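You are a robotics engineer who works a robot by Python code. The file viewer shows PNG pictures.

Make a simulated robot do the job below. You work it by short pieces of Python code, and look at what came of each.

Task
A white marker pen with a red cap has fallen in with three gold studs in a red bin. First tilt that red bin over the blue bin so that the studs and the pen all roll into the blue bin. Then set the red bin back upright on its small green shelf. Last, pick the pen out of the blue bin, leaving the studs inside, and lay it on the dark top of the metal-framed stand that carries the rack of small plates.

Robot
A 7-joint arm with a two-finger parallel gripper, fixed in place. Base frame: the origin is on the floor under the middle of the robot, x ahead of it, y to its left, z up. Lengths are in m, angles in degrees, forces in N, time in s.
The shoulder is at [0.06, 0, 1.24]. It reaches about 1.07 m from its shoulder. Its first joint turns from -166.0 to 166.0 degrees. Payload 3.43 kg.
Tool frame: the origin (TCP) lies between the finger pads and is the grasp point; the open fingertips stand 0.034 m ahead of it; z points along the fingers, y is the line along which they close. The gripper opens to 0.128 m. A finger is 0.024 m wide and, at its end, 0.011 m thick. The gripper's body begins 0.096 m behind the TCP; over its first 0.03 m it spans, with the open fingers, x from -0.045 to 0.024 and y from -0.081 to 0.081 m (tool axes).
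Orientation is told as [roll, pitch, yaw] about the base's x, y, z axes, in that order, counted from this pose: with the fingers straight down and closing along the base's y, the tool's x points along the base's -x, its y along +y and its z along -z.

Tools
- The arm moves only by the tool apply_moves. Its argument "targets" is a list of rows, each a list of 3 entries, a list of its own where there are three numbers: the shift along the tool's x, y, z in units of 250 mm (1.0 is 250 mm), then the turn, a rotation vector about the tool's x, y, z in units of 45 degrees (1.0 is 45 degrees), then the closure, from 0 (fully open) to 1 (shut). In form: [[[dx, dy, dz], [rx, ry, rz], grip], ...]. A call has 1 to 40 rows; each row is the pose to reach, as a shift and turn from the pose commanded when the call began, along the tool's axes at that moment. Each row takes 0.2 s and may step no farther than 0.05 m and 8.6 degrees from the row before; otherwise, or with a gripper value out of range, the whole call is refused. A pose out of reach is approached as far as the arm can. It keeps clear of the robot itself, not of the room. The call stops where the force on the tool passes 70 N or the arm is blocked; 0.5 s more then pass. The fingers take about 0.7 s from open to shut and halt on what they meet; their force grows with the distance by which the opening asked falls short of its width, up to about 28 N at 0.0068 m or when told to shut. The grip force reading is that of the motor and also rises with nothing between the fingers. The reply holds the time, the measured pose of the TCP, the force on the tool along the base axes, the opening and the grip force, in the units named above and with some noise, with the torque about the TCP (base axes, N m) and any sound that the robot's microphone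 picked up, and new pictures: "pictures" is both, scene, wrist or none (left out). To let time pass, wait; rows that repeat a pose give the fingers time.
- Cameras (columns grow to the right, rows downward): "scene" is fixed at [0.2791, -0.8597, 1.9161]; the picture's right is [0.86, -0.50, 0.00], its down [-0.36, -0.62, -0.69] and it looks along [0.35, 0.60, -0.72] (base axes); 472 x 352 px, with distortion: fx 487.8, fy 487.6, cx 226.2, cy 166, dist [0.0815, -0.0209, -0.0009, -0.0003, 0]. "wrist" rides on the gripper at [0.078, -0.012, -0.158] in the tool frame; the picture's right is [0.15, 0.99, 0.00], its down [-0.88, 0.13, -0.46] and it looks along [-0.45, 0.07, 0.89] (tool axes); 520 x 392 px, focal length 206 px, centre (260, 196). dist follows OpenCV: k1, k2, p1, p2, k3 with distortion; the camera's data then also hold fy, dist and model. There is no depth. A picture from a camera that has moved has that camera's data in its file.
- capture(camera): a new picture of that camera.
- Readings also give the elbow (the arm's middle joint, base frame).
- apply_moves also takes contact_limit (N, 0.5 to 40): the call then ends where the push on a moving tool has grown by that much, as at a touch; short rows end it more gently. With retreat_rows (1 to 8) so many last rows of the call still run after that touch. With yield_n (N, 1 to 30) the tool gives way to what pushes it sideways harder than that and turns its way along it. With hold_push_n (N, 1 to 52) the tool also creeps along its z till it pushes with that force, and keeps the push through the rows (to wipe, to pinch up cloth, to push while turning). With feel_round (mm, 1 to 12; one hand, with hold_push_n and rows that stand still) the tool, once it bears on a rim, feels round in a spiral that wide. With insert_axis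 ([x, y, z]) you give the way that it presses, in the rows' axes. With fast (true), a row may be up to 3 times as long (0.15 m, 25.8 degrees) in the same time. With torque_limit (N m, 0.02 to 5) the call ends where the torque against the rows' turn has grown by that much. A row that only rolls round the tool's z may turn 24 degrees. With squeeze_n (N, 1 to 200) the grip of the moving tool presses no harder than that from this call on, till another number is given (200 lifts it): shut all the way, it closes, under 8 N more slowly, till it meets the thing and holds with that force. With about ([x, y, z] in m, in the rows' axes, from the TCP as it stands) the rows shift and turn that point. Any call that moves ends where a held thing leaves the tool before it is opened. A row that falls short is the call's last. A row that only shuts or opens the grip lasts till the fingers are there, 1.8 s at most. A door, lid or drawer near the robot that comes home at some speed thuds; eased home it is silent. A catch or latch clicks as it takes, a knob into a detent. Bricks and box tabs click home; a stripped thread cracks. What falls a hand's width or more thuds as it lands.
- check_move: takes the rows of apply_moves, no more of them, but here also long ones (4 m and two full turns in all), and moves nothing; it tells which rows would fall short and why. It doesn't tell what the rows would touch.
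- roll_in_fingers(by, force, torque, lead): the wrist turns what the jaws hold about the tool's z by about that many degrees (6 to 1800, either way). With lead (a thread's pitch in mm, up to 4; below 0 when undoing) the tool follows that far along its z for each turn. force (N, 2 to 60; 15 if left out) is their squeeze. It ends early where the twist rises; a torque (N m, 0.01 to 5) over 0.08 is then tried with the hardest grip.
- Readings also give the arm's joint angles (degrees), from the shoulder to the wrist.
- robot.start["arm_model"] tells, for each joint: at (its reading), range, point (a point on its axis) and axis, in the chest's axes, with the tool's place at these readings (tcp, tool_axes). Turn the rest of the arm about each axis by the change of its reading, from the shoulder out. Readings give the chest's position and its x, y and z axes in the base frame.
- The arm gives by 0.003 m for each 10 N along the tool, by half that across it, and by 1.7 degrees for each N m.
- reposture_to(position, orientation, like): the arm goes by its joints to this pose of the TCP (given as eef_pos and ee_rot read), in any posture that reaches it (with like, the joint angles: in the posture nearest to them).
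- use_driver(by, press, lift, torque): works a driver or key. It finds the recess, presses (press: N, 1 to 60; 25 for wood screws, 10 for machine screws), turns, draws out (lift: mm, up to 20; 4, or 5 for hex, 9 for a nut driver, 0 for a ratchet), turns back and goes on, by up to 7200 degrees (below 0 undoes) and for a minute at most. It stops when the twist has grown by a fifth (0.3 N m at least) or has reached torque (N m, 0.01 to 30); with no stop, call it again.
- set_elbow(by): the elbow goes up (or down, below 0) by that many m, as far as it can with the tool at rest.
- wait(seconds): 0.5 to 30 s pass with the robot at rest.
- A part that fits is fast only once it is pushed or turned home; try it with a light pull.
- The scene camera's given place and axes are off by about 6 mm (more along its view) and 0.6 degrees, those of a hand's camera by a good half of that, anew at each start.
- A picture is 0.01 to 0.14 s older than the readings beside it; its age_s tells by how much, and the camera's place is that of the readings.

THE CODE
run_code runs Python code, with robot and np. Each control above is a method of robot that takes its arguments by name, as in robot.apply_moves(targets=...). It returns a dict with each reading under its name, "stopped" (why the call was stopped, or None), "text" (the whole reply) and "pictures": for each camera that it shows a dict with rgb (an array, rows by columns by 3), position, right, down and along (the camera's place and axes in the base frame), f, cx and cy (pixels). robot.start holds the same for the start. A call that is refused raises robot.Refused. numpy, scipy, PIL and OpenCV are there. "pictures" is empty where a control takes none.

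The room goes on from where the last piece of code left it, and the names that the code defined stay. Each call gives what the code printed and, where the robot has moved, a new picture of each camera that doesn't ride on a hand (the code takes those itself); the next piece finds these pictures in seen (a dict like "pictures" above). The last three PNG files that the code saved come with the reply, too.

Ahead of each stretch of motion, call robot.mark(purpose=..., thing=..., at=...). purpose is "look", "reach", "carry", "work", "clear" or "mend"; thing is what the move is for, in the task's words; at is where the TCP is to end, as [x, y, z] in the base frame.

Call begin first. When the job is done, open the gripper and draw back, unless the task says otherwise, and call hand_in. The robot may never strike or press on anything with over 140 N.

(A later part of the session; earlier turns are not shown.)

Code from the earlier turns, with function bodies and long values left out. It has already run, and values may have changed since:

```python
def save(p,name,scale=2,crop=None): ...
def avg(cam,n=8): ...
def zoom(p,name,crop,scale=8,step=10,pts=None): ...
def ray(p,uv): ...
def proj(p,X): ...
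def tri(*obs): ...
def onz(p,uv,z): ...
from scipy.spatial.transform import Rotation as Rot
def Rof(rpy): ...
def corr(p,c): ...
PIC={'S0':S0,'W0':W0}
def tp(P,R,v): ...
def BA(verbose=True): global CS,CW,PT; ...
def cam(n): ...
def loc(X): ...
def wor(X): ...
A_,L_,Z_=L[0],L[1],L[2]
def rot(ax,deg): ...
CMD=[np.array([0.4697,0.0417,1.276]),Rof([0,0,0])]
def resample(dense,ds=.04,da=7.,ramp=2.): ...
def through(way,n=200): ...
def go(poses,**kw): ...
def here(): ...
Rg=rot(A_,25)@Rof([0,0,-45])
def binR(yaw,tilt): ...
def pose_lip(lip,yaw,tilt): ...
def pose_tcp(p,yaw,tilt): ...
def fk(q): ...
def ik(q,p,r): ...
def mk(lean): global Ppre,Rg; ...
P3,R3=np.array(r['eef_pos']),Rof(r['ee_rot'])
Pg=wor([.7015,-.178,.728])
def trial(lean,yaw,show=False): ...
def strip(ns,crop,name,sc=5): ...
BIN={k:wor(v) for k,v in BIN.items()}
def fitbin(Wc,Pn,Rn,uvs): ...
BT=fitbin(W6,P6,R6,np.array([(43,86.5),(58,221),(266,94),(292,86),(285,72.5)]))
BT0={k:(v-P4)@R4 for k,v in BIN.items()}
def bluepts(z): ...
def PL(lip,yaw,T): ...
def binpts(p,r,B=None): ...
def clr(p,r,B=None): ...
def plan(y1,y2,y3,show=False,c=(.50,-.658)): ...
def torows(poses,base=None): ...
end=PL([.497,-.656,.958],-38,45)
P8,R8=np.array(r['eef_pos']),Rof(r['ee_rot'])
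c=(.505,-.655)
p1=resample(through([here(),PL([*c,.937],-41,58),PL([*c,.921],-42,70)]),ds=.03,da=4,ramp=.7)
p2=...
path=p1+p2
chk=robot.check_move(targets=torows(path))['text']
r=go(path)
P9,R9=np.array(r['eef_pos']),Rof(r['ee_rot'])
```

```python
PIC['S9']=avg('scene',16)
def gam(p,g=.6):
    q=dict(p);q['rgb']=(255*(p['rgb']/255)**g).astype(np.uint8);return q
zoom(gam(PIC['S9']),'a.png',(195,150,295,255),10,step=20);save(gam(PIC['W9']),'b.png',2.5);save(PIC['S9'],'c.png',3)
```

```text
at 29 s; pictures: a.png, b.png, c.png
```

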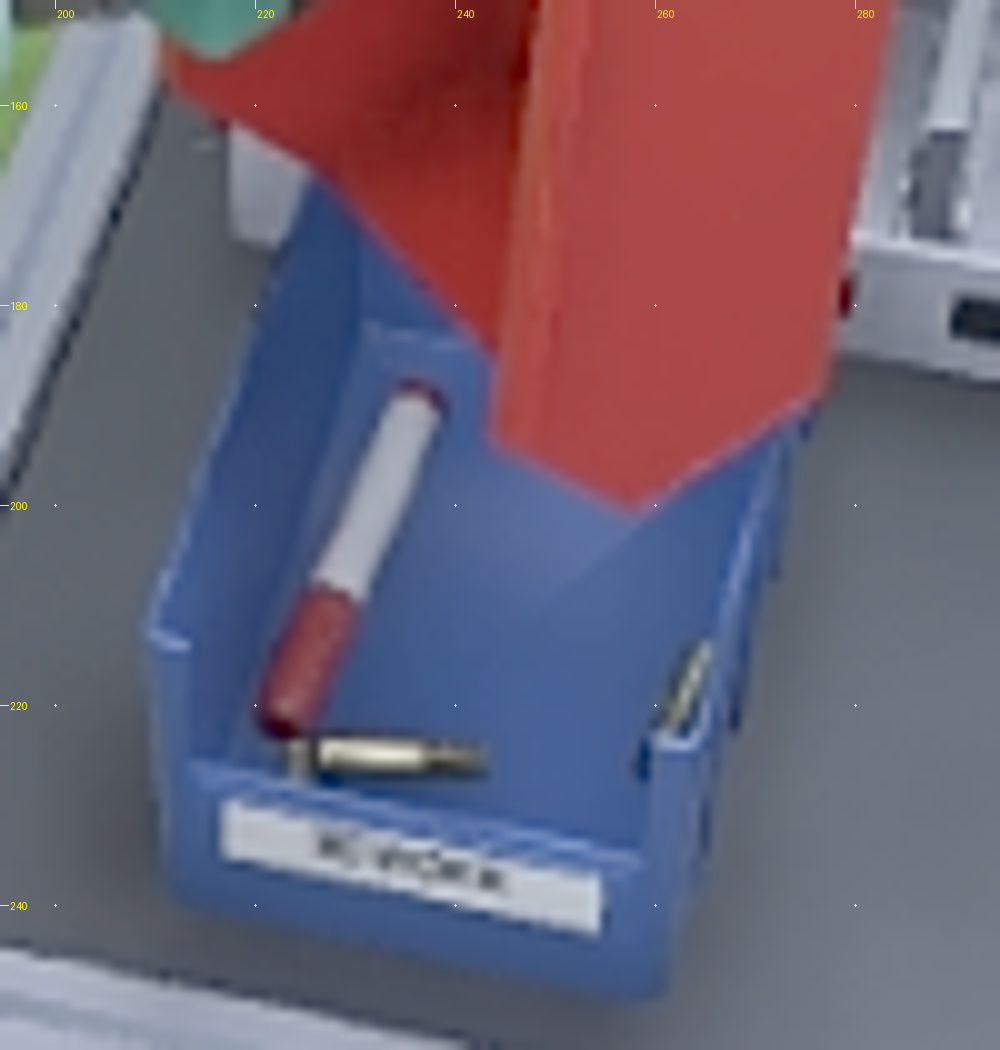

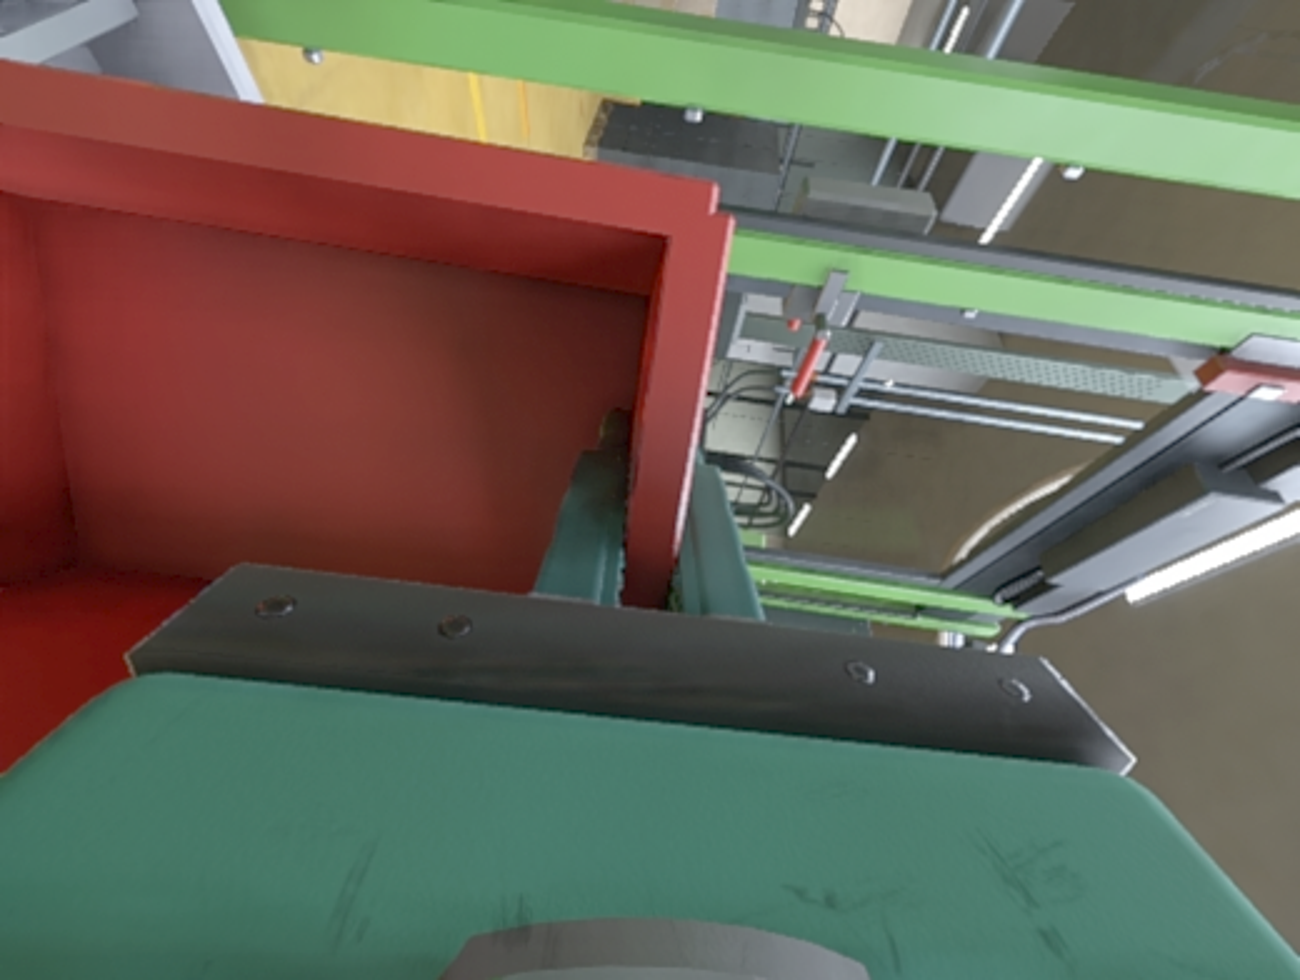

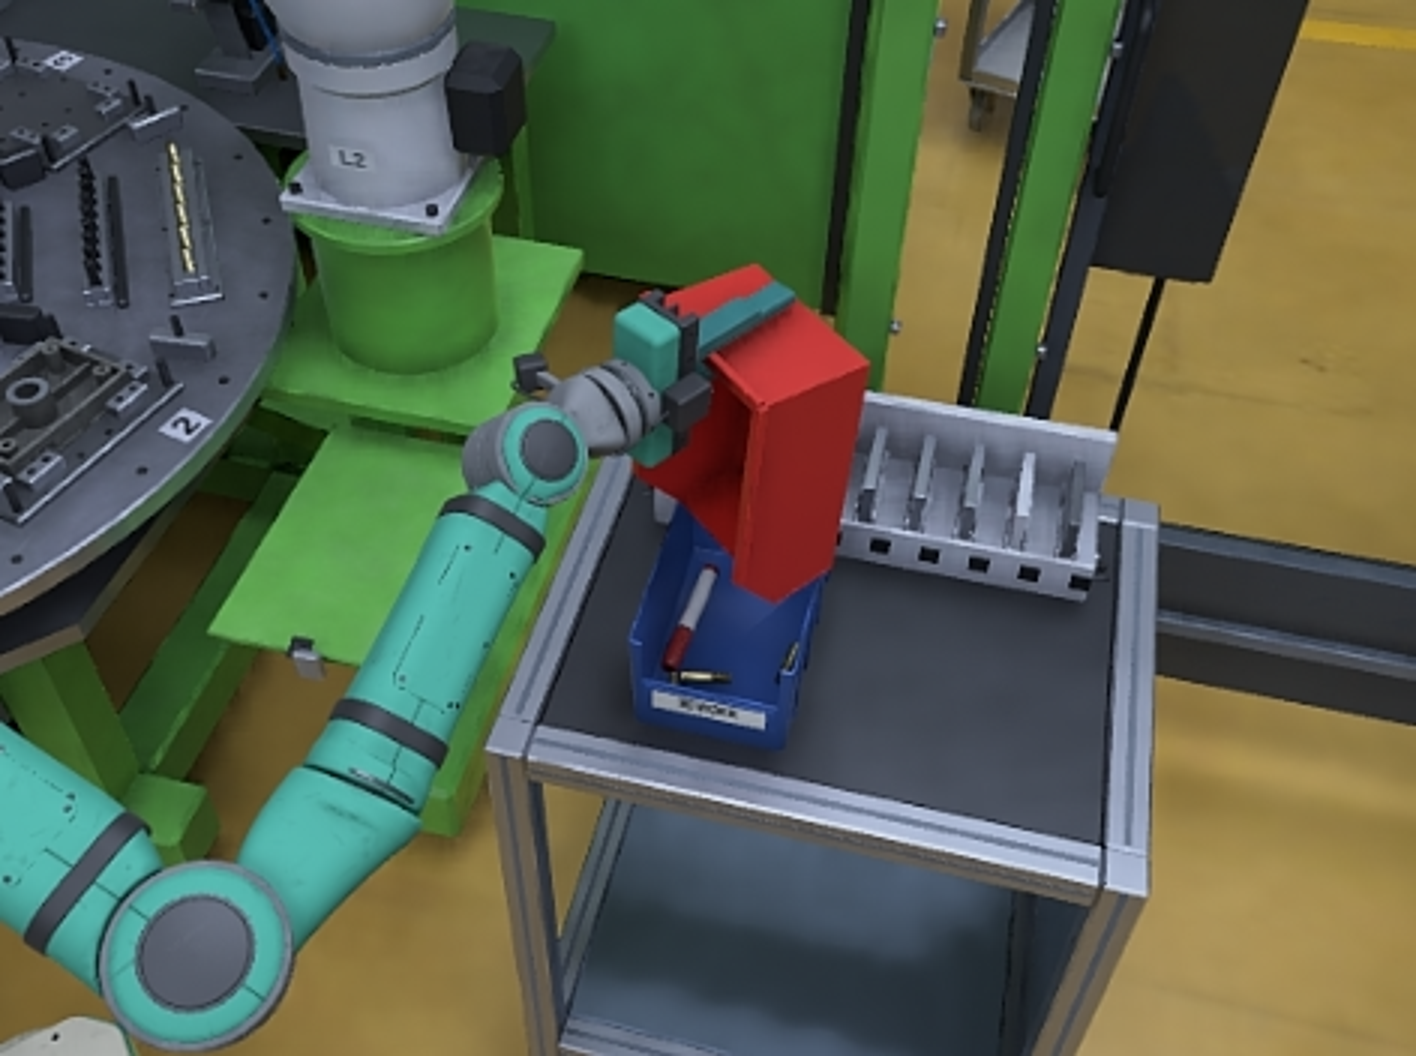

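```python
end=PL([.443,-.185,.763],-.4,1.5)
path=resample(through([here(),PL([.495,-.625,.965],-36,68),PL([.47,-.52,.985],-25,45),PL([.44,-.36,.945],-12,25),PL([.425,-.21,.84],-2,8),end]),ds=.034,da=5.5,ramp=3)
chk=robot.check_move(targets=torows(path))['text'];print(len(path),[(clr(p,rr),clr(p,rr,BT0)[1]) for p,rr,g in path],chk)
q=r['joint angles']
for i,(p,rr,g) in enumerate(path):
    q=ik(q,p,rr)
    if i%3==0: print(i,loc(p),np.round(q),loc(fk(q)[2][3]))
assert 'every row' in chk and min(min(clr(p,rr)[1],clr(p,rr,BT0)[1]) for p,rr,g in path)>.008
robot.mark(purpose='carry',thing='red bin',at=Pg.tolist())
r=go(path)
PIC['W10']=avg('wrist');PIC['S10']=avg('scene');P10,R10=np.array(r['eef_pos']),Rof(r['ee_rot'])
zoom(gam(PIC['W10']),'a.png',(0,10,320,260),4);zoom(PIC['S10'],'b.png',(50,110,300,270),6,step=20,pts=proj(cam('S10'),np.array([P10+R10@v for v in BT.values()])))
```

```text
30 [(('blueR', 0.018), 0.013), (('blueR', 0.025), 0.021), (('blueR', 0.036), 0.034), (('blueL', 0.046), 0.043), (('blueB', 0.053), 0.05), (('blueB', 0.057), 0.058), (('blueB', 0.059), 0.062), (('blueL', 0.059), 0.063), (('blueL', 0.058), 0.064), (('blueL', 0.056), 0.064), (('blueL', 0.052), 0.062), (('blueL', 0.047), 0.059), (('blueL', 0.047), 0.062), (('blueL', 0.059), 0.074), (('blueL', 0.077), 0.09), (('rack', 0.084), 0.093), (('rack', 0.079), 0.086), (('rack', 0.083), 0.088), (('rack', 0.096), 0.098), (('stand', 0.108), 0.113), (('stand', 0.114), 0.13), (('stand', 0.123), 0.136), (('table', 0.118), 0.117), (('table', 0.1), 0.098), (('table', 0.085), 0.083), (('table', 0.074), 0.072), (('table', 0.063), 0.063), (('table', 0.055), 0.055), (('table', 0.051), 0.051), (('table', 0.051), 0.05)] every row is in reach
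0 [ 0.5172 -0.6522  1.1617] [  66.   68.  -79.  107. -156.   30.  -44.] [-0.0635 -0.4349  1.0826]
3 [ 0.5551 -0.6749  1.1845] [  60.   87.  -85.   97. -132.   29.  -45.] [-0.0339 -0.471   1.2174]
6 [ 0.5981 -0.6717  1.1883] [ 52. 102. -94.  84. -89.  30. -69.] [ 0.0312 -0.4696  1.3266]
9 [ 0.6343 -0.6093  1.1619] [ 44. 102. -93.  78. -76.  46. -80.] [ 0.0903 -0.4661  1.3314]
12 [ 0.6544 -0.5221  1.1176] [ 38. 103. -95.  79. -72.  55. -80.] [ 0.1355 -0.4583  1.3325]
15 [ 0.6645 -0.4361  1.0658] [ 33. 102. -98.  83. -72.  58. -76.] [ 0.172  -0.4498  1.326 ]
18 [ 0.6685 -0.3539  1.0076] [  27.  101. -102.   86.  -72.   60.  -72.] [ 0.2145 -0.4368  1.3112]
21 [ 0.6699 -0.2747  0.9452] [  20.   98. -106.   88.  -74.   61.  -68.] [ 0.2618 -0.4165  1.2867]
24 [ 0.6724 -0.2107  0.8679] [  12.   92. -111.   84.  -75.   62.  -67.] [ 0.3135 -0.3843  1.2442]
27 [ 0.6868 -0.1801  0.7793] [   3.   84. -114.   71.  -74.   64.  -71.] [ 0.3591 -0.3369  1.182 ]
time: 35.4
eef_pos: [0.613, 0.3657, 0.7568]
ee_rot: [-3.6, 12.0, -46.0]
wrist_force: [-0.5, -0.1, -2.2]
wrist_torque: [0.23, -0.21, -0.02]
gripper_width: 0.0117
finger_force: 28.0
joint angles: [2.3, 78.2, -107.4, 67.0, -81.2, 68.6, -71.8]
elbow: [0.4854, 0.0206, 1.1404]
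joints allow a turn about the tool's z of: [250.0, -100.0]
chest position: [0.0598, 0.0006, 1.2398]
chest axes: [[1.0, 0.0, 0.0], [0.0, 1.0, -0.0001], [0.0, 0.0001, 1.0]]
loc [ 0.692  -0.1749  0.7568] err [-0.0005  0.0014 -0.0009] [ 0.2123 -0.1821  0.148 ]
at 35 s; pictures: scene, a.png, b.png
```

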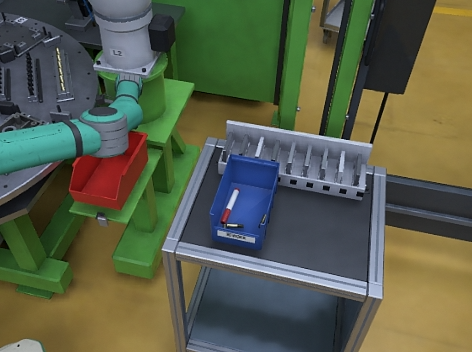

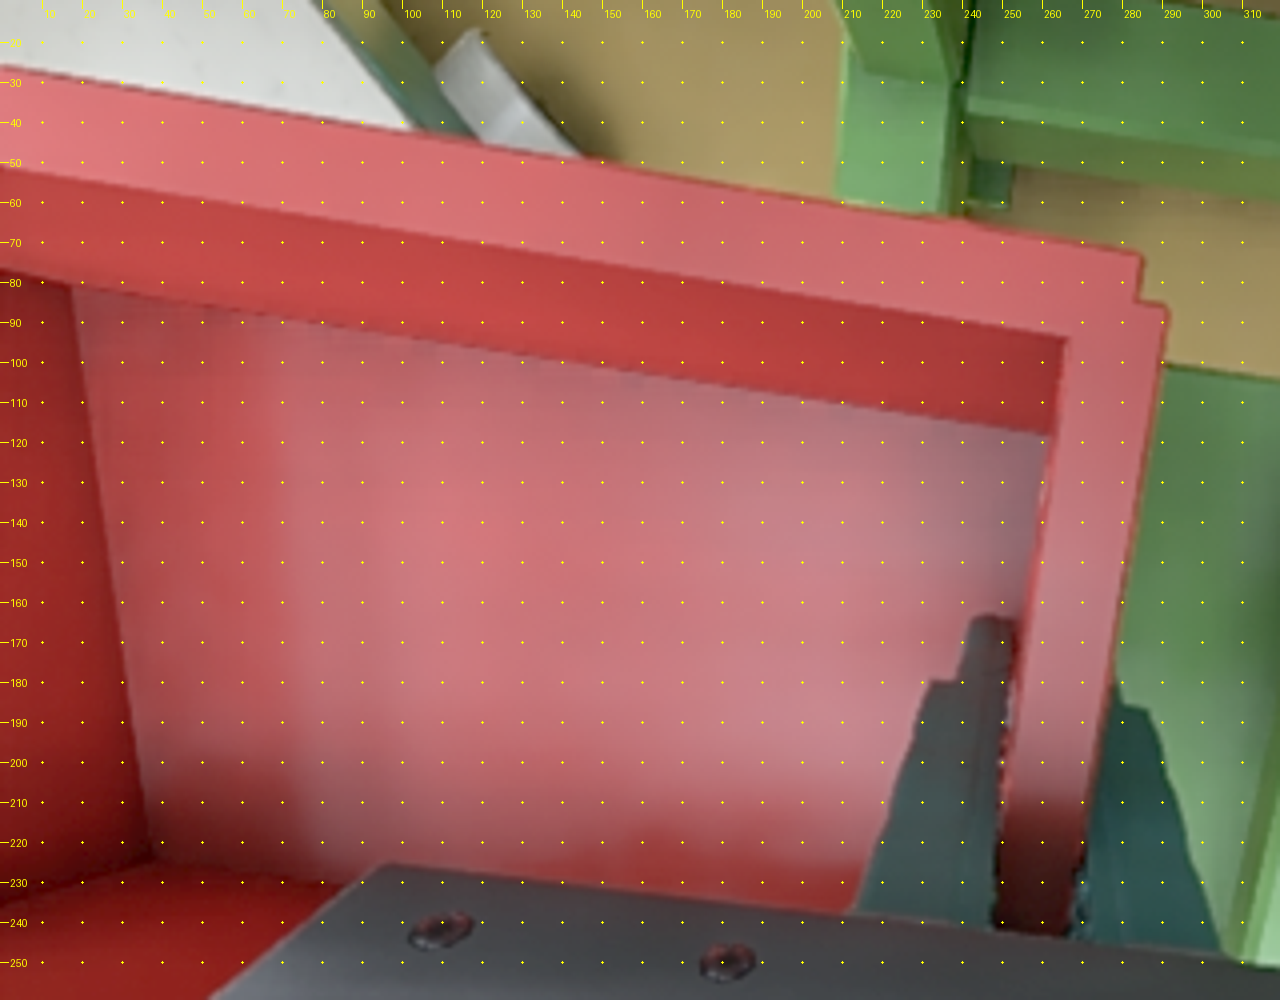

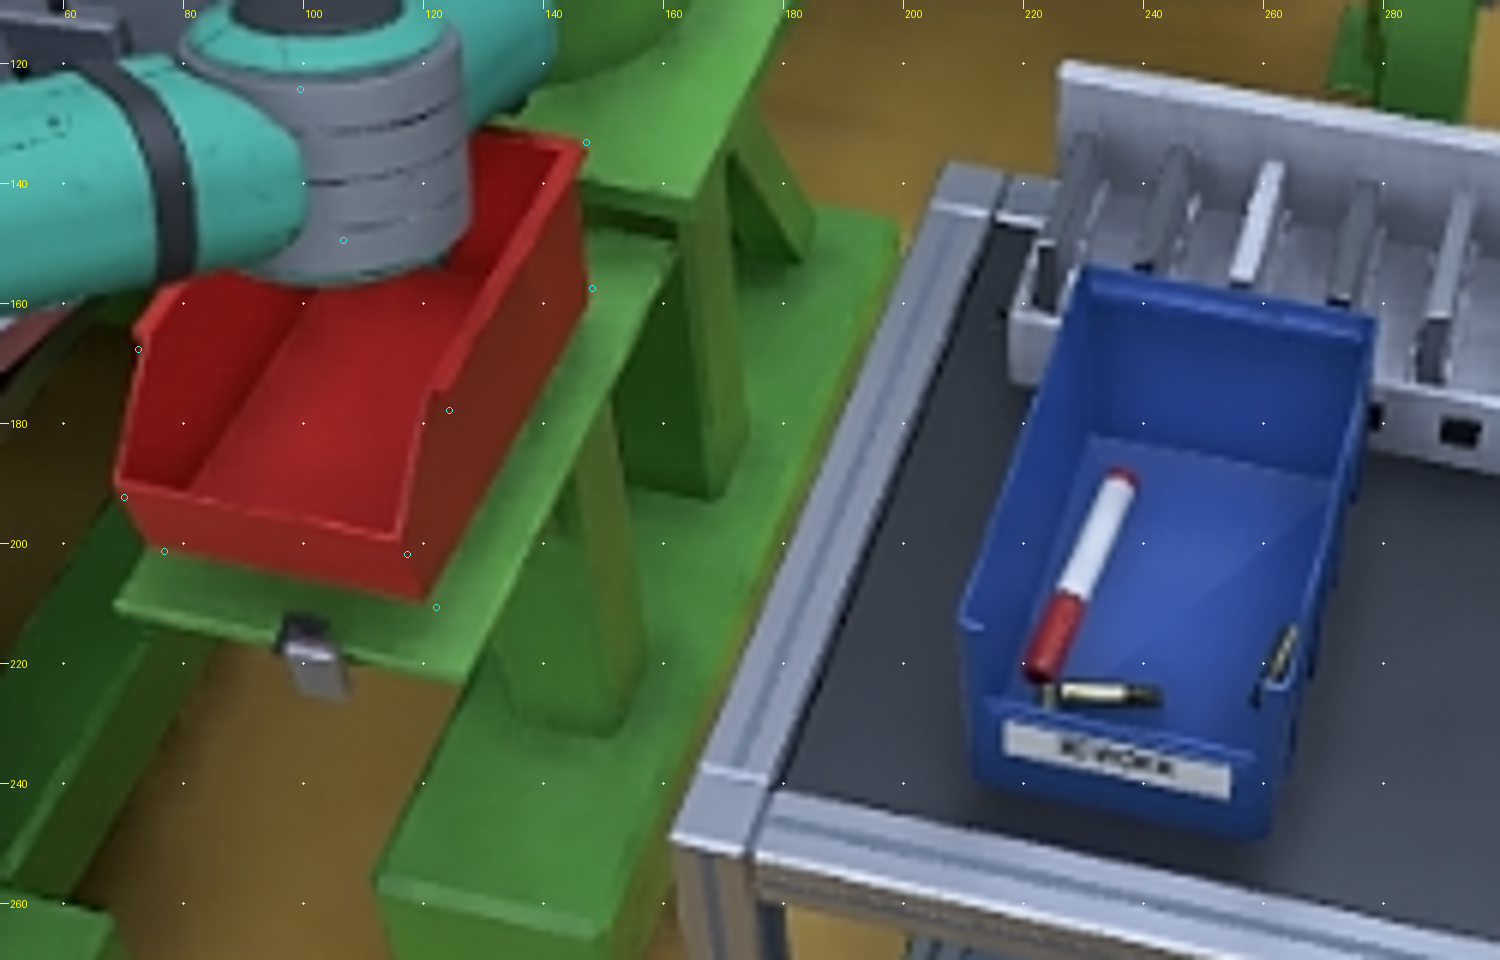

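```python
BT=fitbin(cam('W10'),P10,R10,np.array([(17.5,80.5),(37.5,224),(266,93.7),(292,86),(285.3,72.7)]))
ks=list(BIN);src=np.array([BT[k] for k in ks]);dst=np.array([BIN[k] for k in ks])+wor([.001,.002,0])
Rd=Rot.align_vectors(dst-dst.mean(0),src-src.mean(0))[0].as_matrix();Pd=dst.mean(0)-Rd@src.mean(0)
print(loc(Pd),loc(Rot.from_matrix(Rd@Rg.T).as_rotvec(degrees=True)))
robot.mark(purpose='carry',thing='red bin',at=Pd.tolist())
r=go(resample(through([here(),(Pd+[0,0,.01],Rd,1),(Pd+[0,0,-.002],Rd,1)]),ds=.008,da=2,ramp=1),contact_limit=5)
PIC['S11']=avg('scene');zoom(PIC['S11'],'b.png',(55,115,175,240),9,pts=proj(cam('S11'),dst))
```

```text
shift [-0.002  -0.0008 -0.0016] turn [ 0.1962 -1.3751  0.5191] 0.5030538214565087
[ 0.7025 -0.1745  0.7299] [-0.3933  1.4739 -0.2963]
time: 37.2
eef_pos: [0.6192, 0.3735, 0.7298]
ee_rot: [-1.5, 11.9, -45.5]
wrist_force: [-0.8, 0.1, -0.9]
wrist_torque: [0.36, -0.04, 0.07]
gripper_width: 0.0117
finger_force: 28.0
joint angles: [0.7, 75.9, -107.7, 63.4, -82.5, 65.8, -73.8]
elbow: [0.4805, 0.0324, 1.1243]
joints allow a turn about the tool's z of: [250.0, -90.0]
chest position: [0.0598, 0.0006, 1.2398]
chest axes: [[1.0, 0.0, 0.0], [0.0, 1.0, 0.0], [0.0, 0.0, 1.0]]
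loc [ 0.7019 -0.1737  0.7298] err [-0.0009  0.0001  0.0019] [0.2174 0.2083 0.103 ]
at 37 s; pictures: scene, b.png
```

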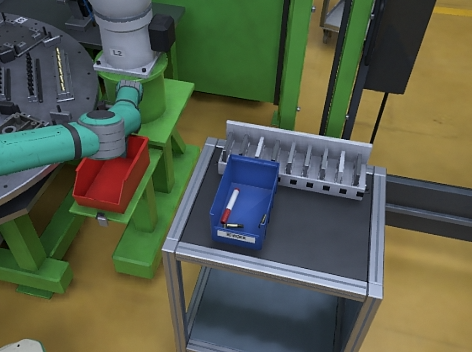

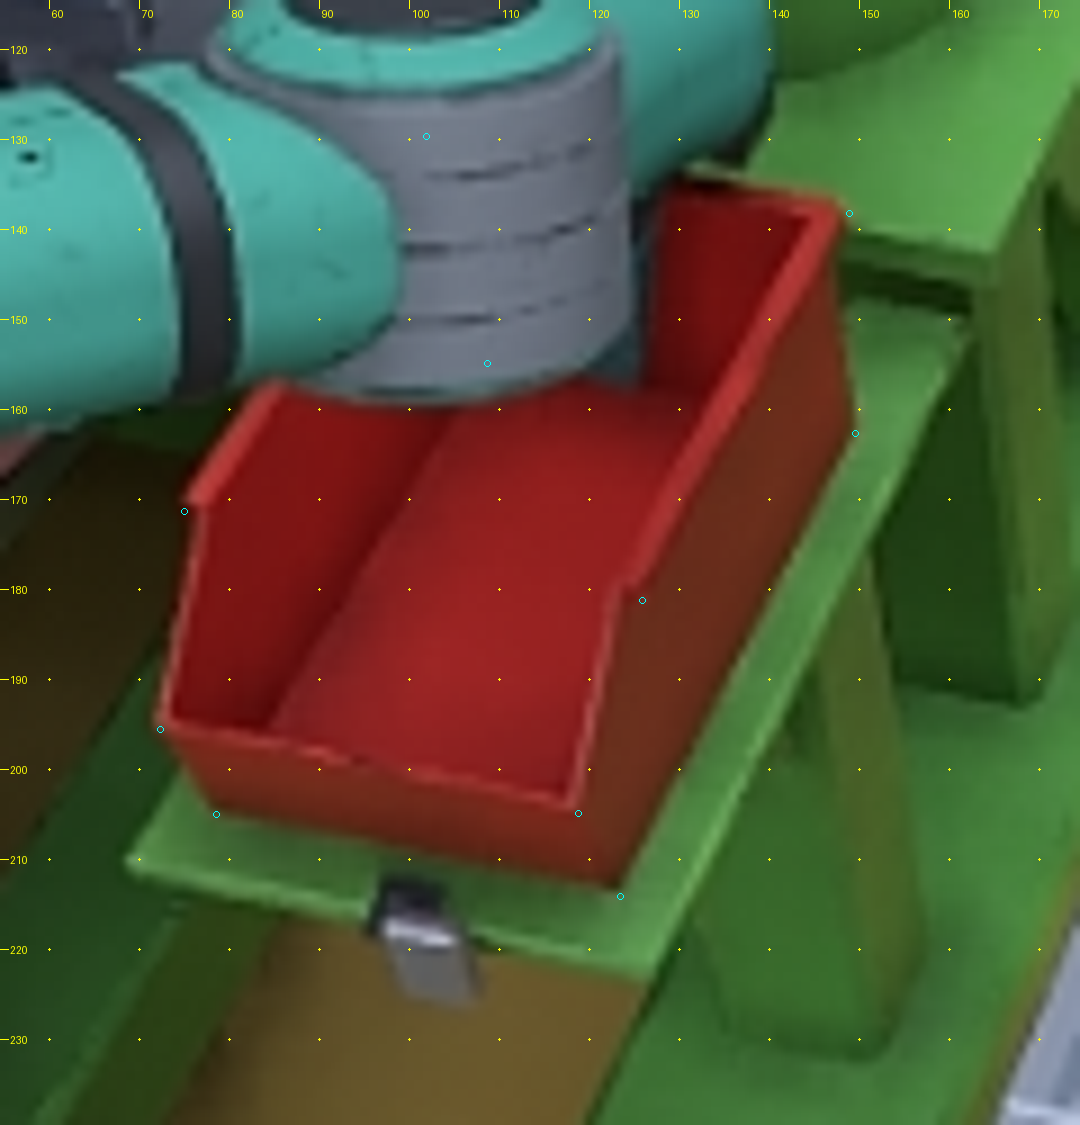

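```python
S=cam('S11')
for n,uv,z in [('rear',(236.7,188.7),.786),('capend',(222.5,220.7),.786),('joint',(227.8,209.5),.786),('floorBL',(230.5,182),.777),('floorL',(216.5,225),.777),('rimFL',(209.5,211.5),.897),('rimBL',(229.8,153.7),.897),('rimFR',(264,223.5),.897),('rimBR',(278.7,162.5),.897),('stud3',(224,225.5),.782),('stud2a',(226,224.5),.782),('stud2b',(243,225.5),.782)]: print(n,loc(onz(S,uv,z)))
zoom(gam(PIC['S11']),'a.png',(195,150,295,255),10)
# finger outline in the tool frame (closed, picture W3)
W3=cam('W3')
for uv in [(249,165),(247,181),(241,181),(236,200),(228,238),(269,168),(273,184),(279,186),(284,212),(291,246)]:
    o,d=ray(W3,uv);o=R3.T@(o-P3);d=R3.T@d;print(uv,o+d*(.012-o[0])/d[0])
```

```text
rear [ 0.5645 -0.6065  0.786 ]
capend [ 0.4341 -0.5947  0.786 ]
joint [ 0.4782 -0.5996  0.786 ]
floorBL [ 0.5946 -0.5796  0.777 ]
floorL [ 0.4214 -0.5801  0.777 ]
rimFL [ 0.3726 -0.5746  0.897 ]
rimBL [ 0.5985 -0.5748  0.897 ]
rimFR [ 0.3696 -0.7225  0.897 ]
rimBR [ 0.5987 -0.7218  0.897 ]
stud3 [ 0.4214 -0.6025  0.782 ]
stud2a [ 0.4263 -0.6072  0.782 ]
stud2b [ 0.435  -0.6556  0.782 ]
(249, 165) [ 0.012  -0.0098  0.0378]
(247, 181) [ 0.012  -0.0097 -0.0029]
(241, 181) [ 0.012  -0.0145 -0.0045]
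(236, 200) [ 0.012  -0.0153 -0.0373]
(228, 238) [ 0.012  -0.0154 -0.077 ]
(269, 168) [0.012  0.0103 0.0374]
(273, 184) [ 0.012   0.012  -0.0017]
(279, 186) [ 0.012   0.0169 -0.0041]
(284, 212) [ 0.012   0.0165 -0.0449]
(291, 246) [ 0.012   0.0165 -0.0776]
at 37 s; pictures: a.png
```

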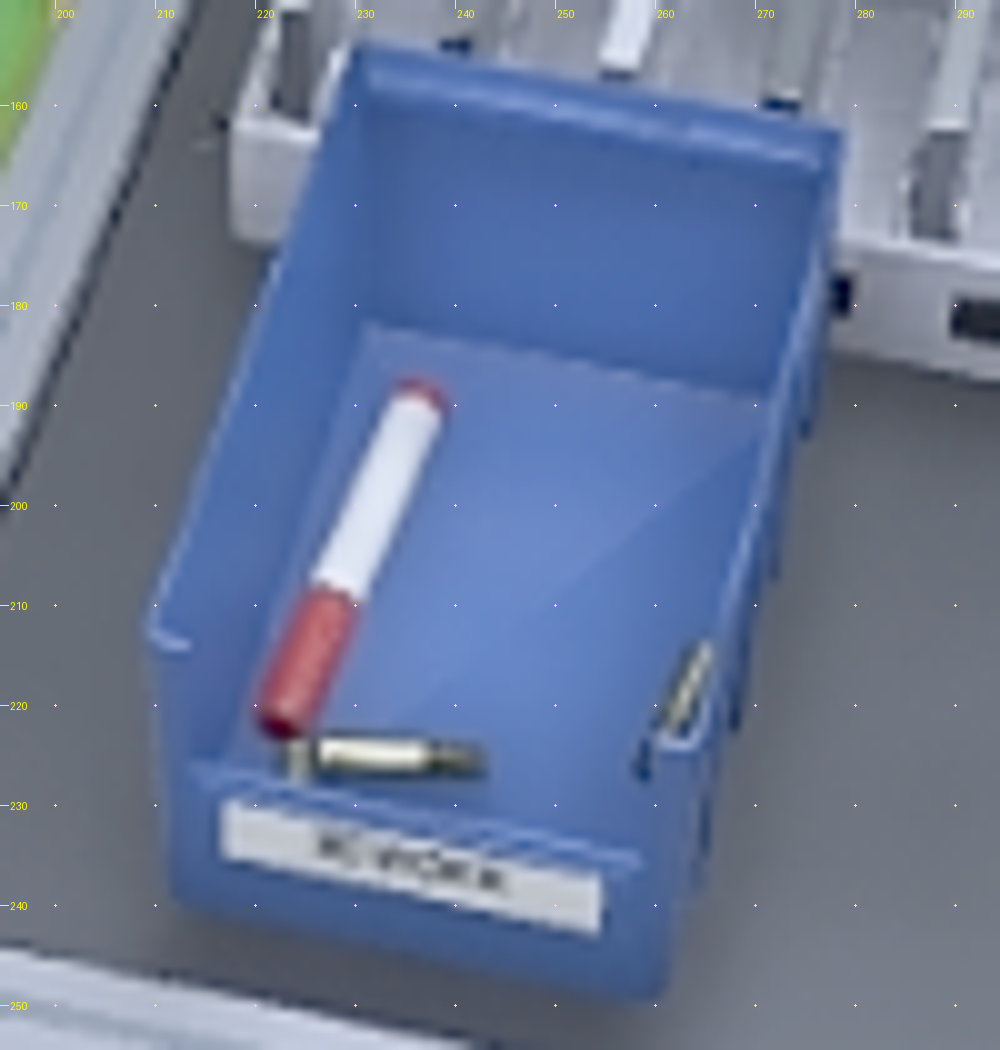

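```python
G=.72
Rp=rot(A_,7)@Rof([0,0,-137])
Ph=wor([.527,-.615,.955])
p0,r0,_=here()
path=resample(through([(p0,r0,G),(p0+wor([-.002,-.01,.065]),r0,G),(p0+wor([-.007,-.026,.135]),r0,G),(wor([.63,-.36,.975]),rot(A_,10)@Rof([0,0,-80]),G),(Ph,Rp,G)]),ds=.04,da=7.5)
Ppl=wor([.51,-.532,.81]);Rpl=rot(A_,-3)@Rof([0,0,-135])
chk=robot.check_move(targets=torows(path+[(wor([.527,-.615,.815]),Rp,G),(Ph,Rp,1),(Ppl+[0,0,.14],Rpl,1),(Ppl,Rpl,1)]))['text'];print(chk,len(path));print(np.array([loc(p) for p,_,_ in path]))
assert 'every row' in chk
robot.mark(purpose='clear',thing='red bin',at=(p0+wor([-.007,-.026,.135])).tolist())
r=go([(p0,r0,G)])
robot.mark(purpose='reach',thing='marker pen',at=wor([.527,-.612,.815]).tolist())
r=go(path)
PIC['W12']=avg('wrist');PIC['S12']=avg('scene');P12,R12=np.array(r['eef_pos']),Rof(r['ee_rot'])
save(PIC['W12'],'a.png',2.5);save(PIC['S12'],'b.png',3)
```

```text
every row is in reach 19
[[ 0.7024 -0.1757  0.7376]
 [ 0.7016 -0.1799  0.7666]
 [ 0.7    -0.1866  0.805 ]
 [ 0.6976 -0.1941  0.8432]
 [ 0.6924 -0.2091  0.8787]
 [ 0.6829 -0.2331  0.9079]
 [ 0.6713 -0.2611  0.9324]
 [ 0.6586 -0.2915  0.9526]
 [ 0.6458 -0.3219  0.967 ]
 [ 0.6328 -0.3533  0.9747]
 [ 0.6192 -0.3865  0.975 ]
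 [ 0.6058 -0.4196  0.9747]
 [ 0.5924 -0.4526  0.974 ]
 [ 0.5791 -0.4854  0.9726]
 [ 0.5659 -0.5181  0.9702]
 [ 0.5528 -0.5505  0.9666]
 [ 0.5399 -0.5829  0.9616]
 [ 0.5302 -0.607   0.9568]
 [ 0.527  -0.615   0.955 ]]
time: 37.8
eef_pos: [0.6203, 0.3748, 0.7288]
ee_rot: [-1.5, 11.5, -45.3]
wrist_force: [-0.2, -0.7, 0.4]
mean force: [-0.03, -0.63, -0.04]
wrist_torque: [0.02, -0.01, 0.0]
gripper_width: 0.0356
finger_force: 0.1
joint angles: [0.7, 76.0, -108.0, 63.7, -83.0, 65.5, -73.4]
elbow: [0.4817, 0.0353, 1.1214]
joints allow a turn about the tool's z of: [250.0, -90.0]
chest position: [0.0598, 0.0006, 1.2398]
chest axes: [[1.0, 0.0, 0.0], [0.0, 1.0, 0.0], [0.0, 0.0, 1.0]]
loc [ 0.7036 -0.1736  0.7288] err [0.0002 0.0014 0.0009] [-0.068  -0.0719  0.3031]
time: 42.1
eef_pos: [0.8056, -0.0633, 0.9541]
ee_rot: [-7.3, -0.3, -136.7]
wrist_force: [-1.0, 0.1, -0.9]
wrist_torque: [-0.04, -0.01, 0.01]
gripper_width: 0.0356
finger_force: 0.1
joint angles: [29.3, 95.0, -108.0, 51.5, -67.9, 82.4, -24.3]
elbow: [0.4554, -0.1777, 1.268]
joints allow a turn about the tool's z of: [200.0, -150.0]
chest position: [0.0598, 0.0005, 1.2398]
chest axes: [[1.0, 0.0, 0.0], [0.0, 1.0, 0.0], [0.0, 0.0, 1.0]]
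loc [ 0.5249 -0.6144  0.9541] err [-0.0019 -0.0011 -0.0009] [0.1834 0.2492 0.2837]
at 42 s; pictures: scene, a.png, b.png
```

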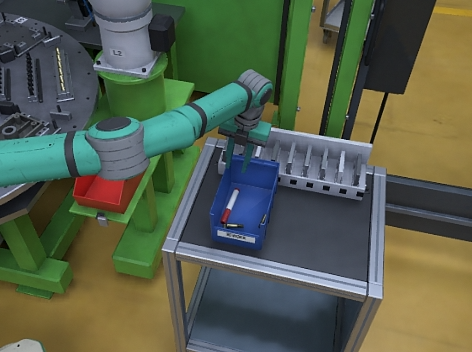

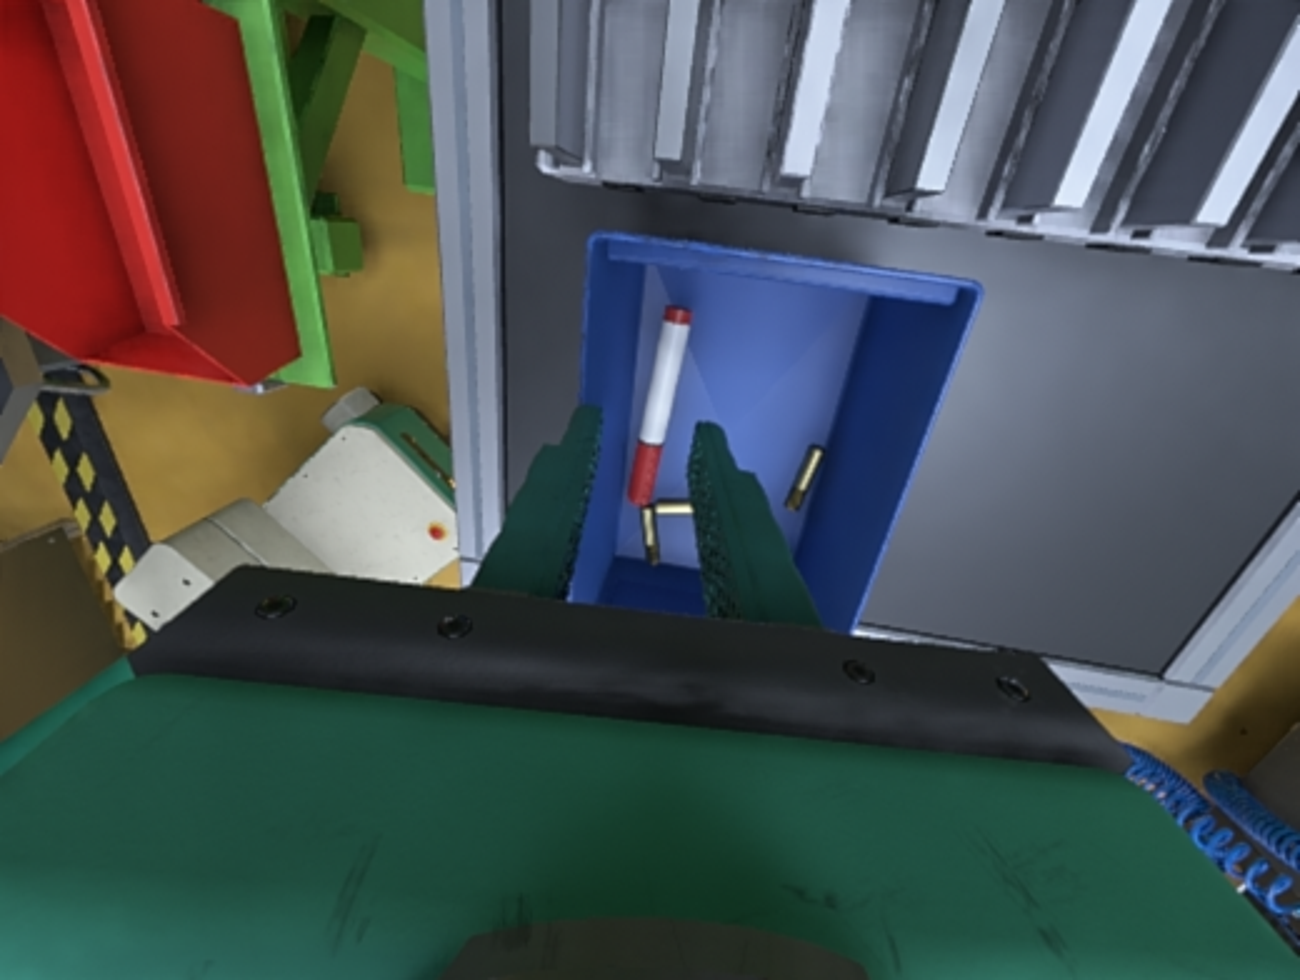

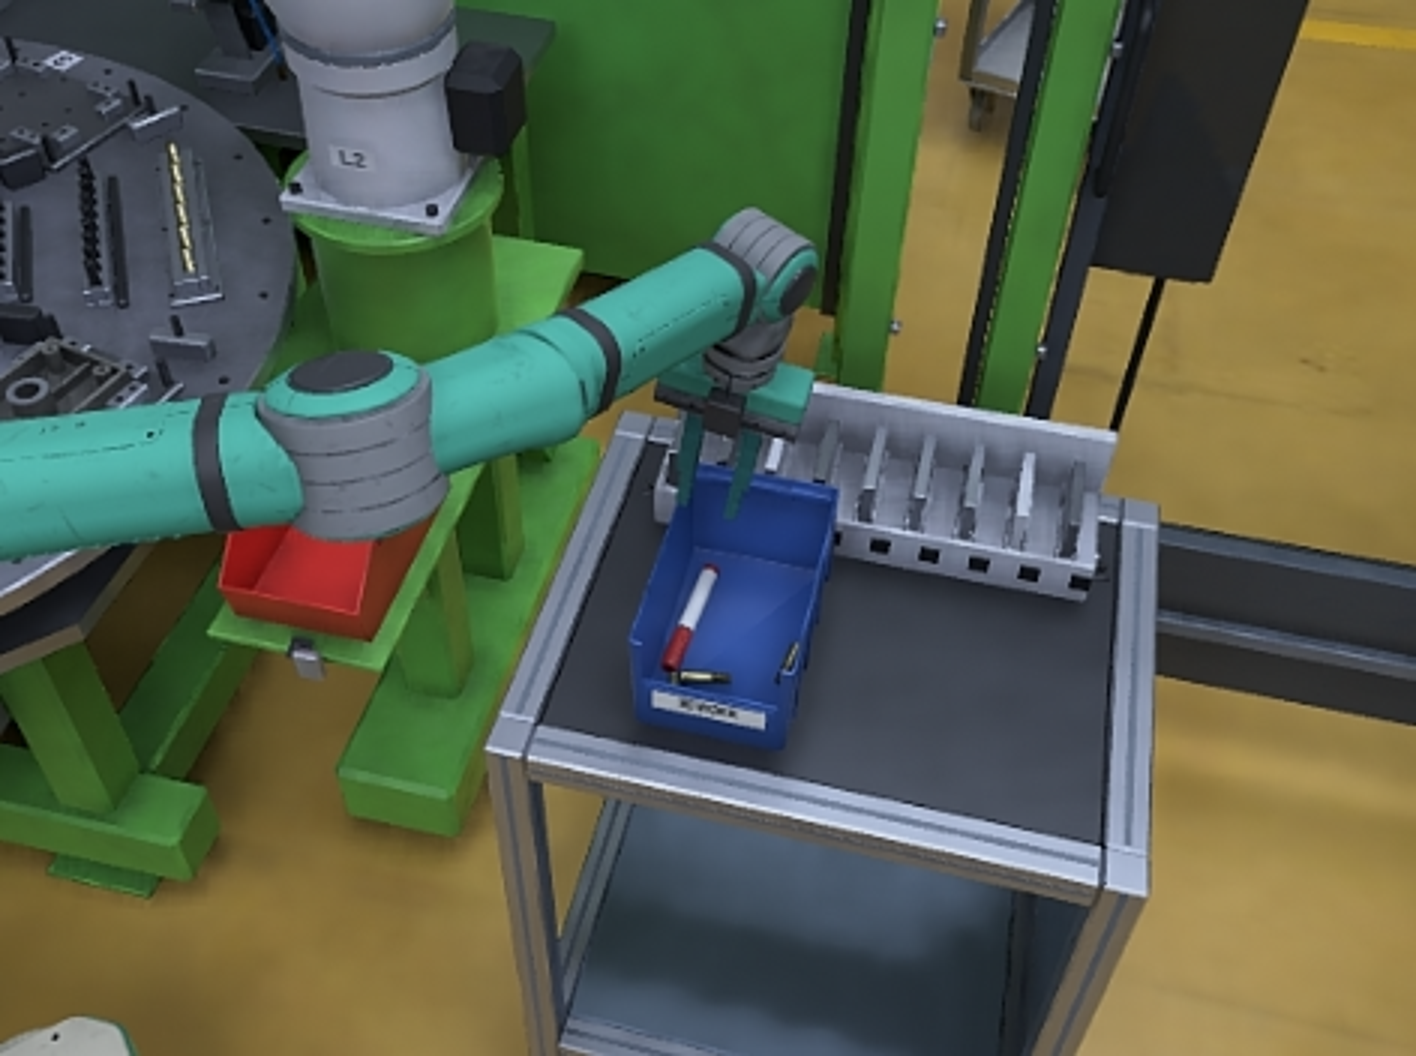

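```python
zoom(gam(PIC['W12'],.8),'a.png',(205,50,405,250),6);zoom(gam(PIC['W12'],.8),'b.png',(220,100,310,235),9)
zoom(gam(PIC['S12'],.7),'c.png',(205,115,295,235),10,pts=proj(cam('S12'),np.array([tp(P12,R12,[-.012,s*(.0178+t),.034]) for s in(-1,1) for t in (0,.011)])))
```

```text
at 42 s; pictures: a.png, b.png, c.png
```

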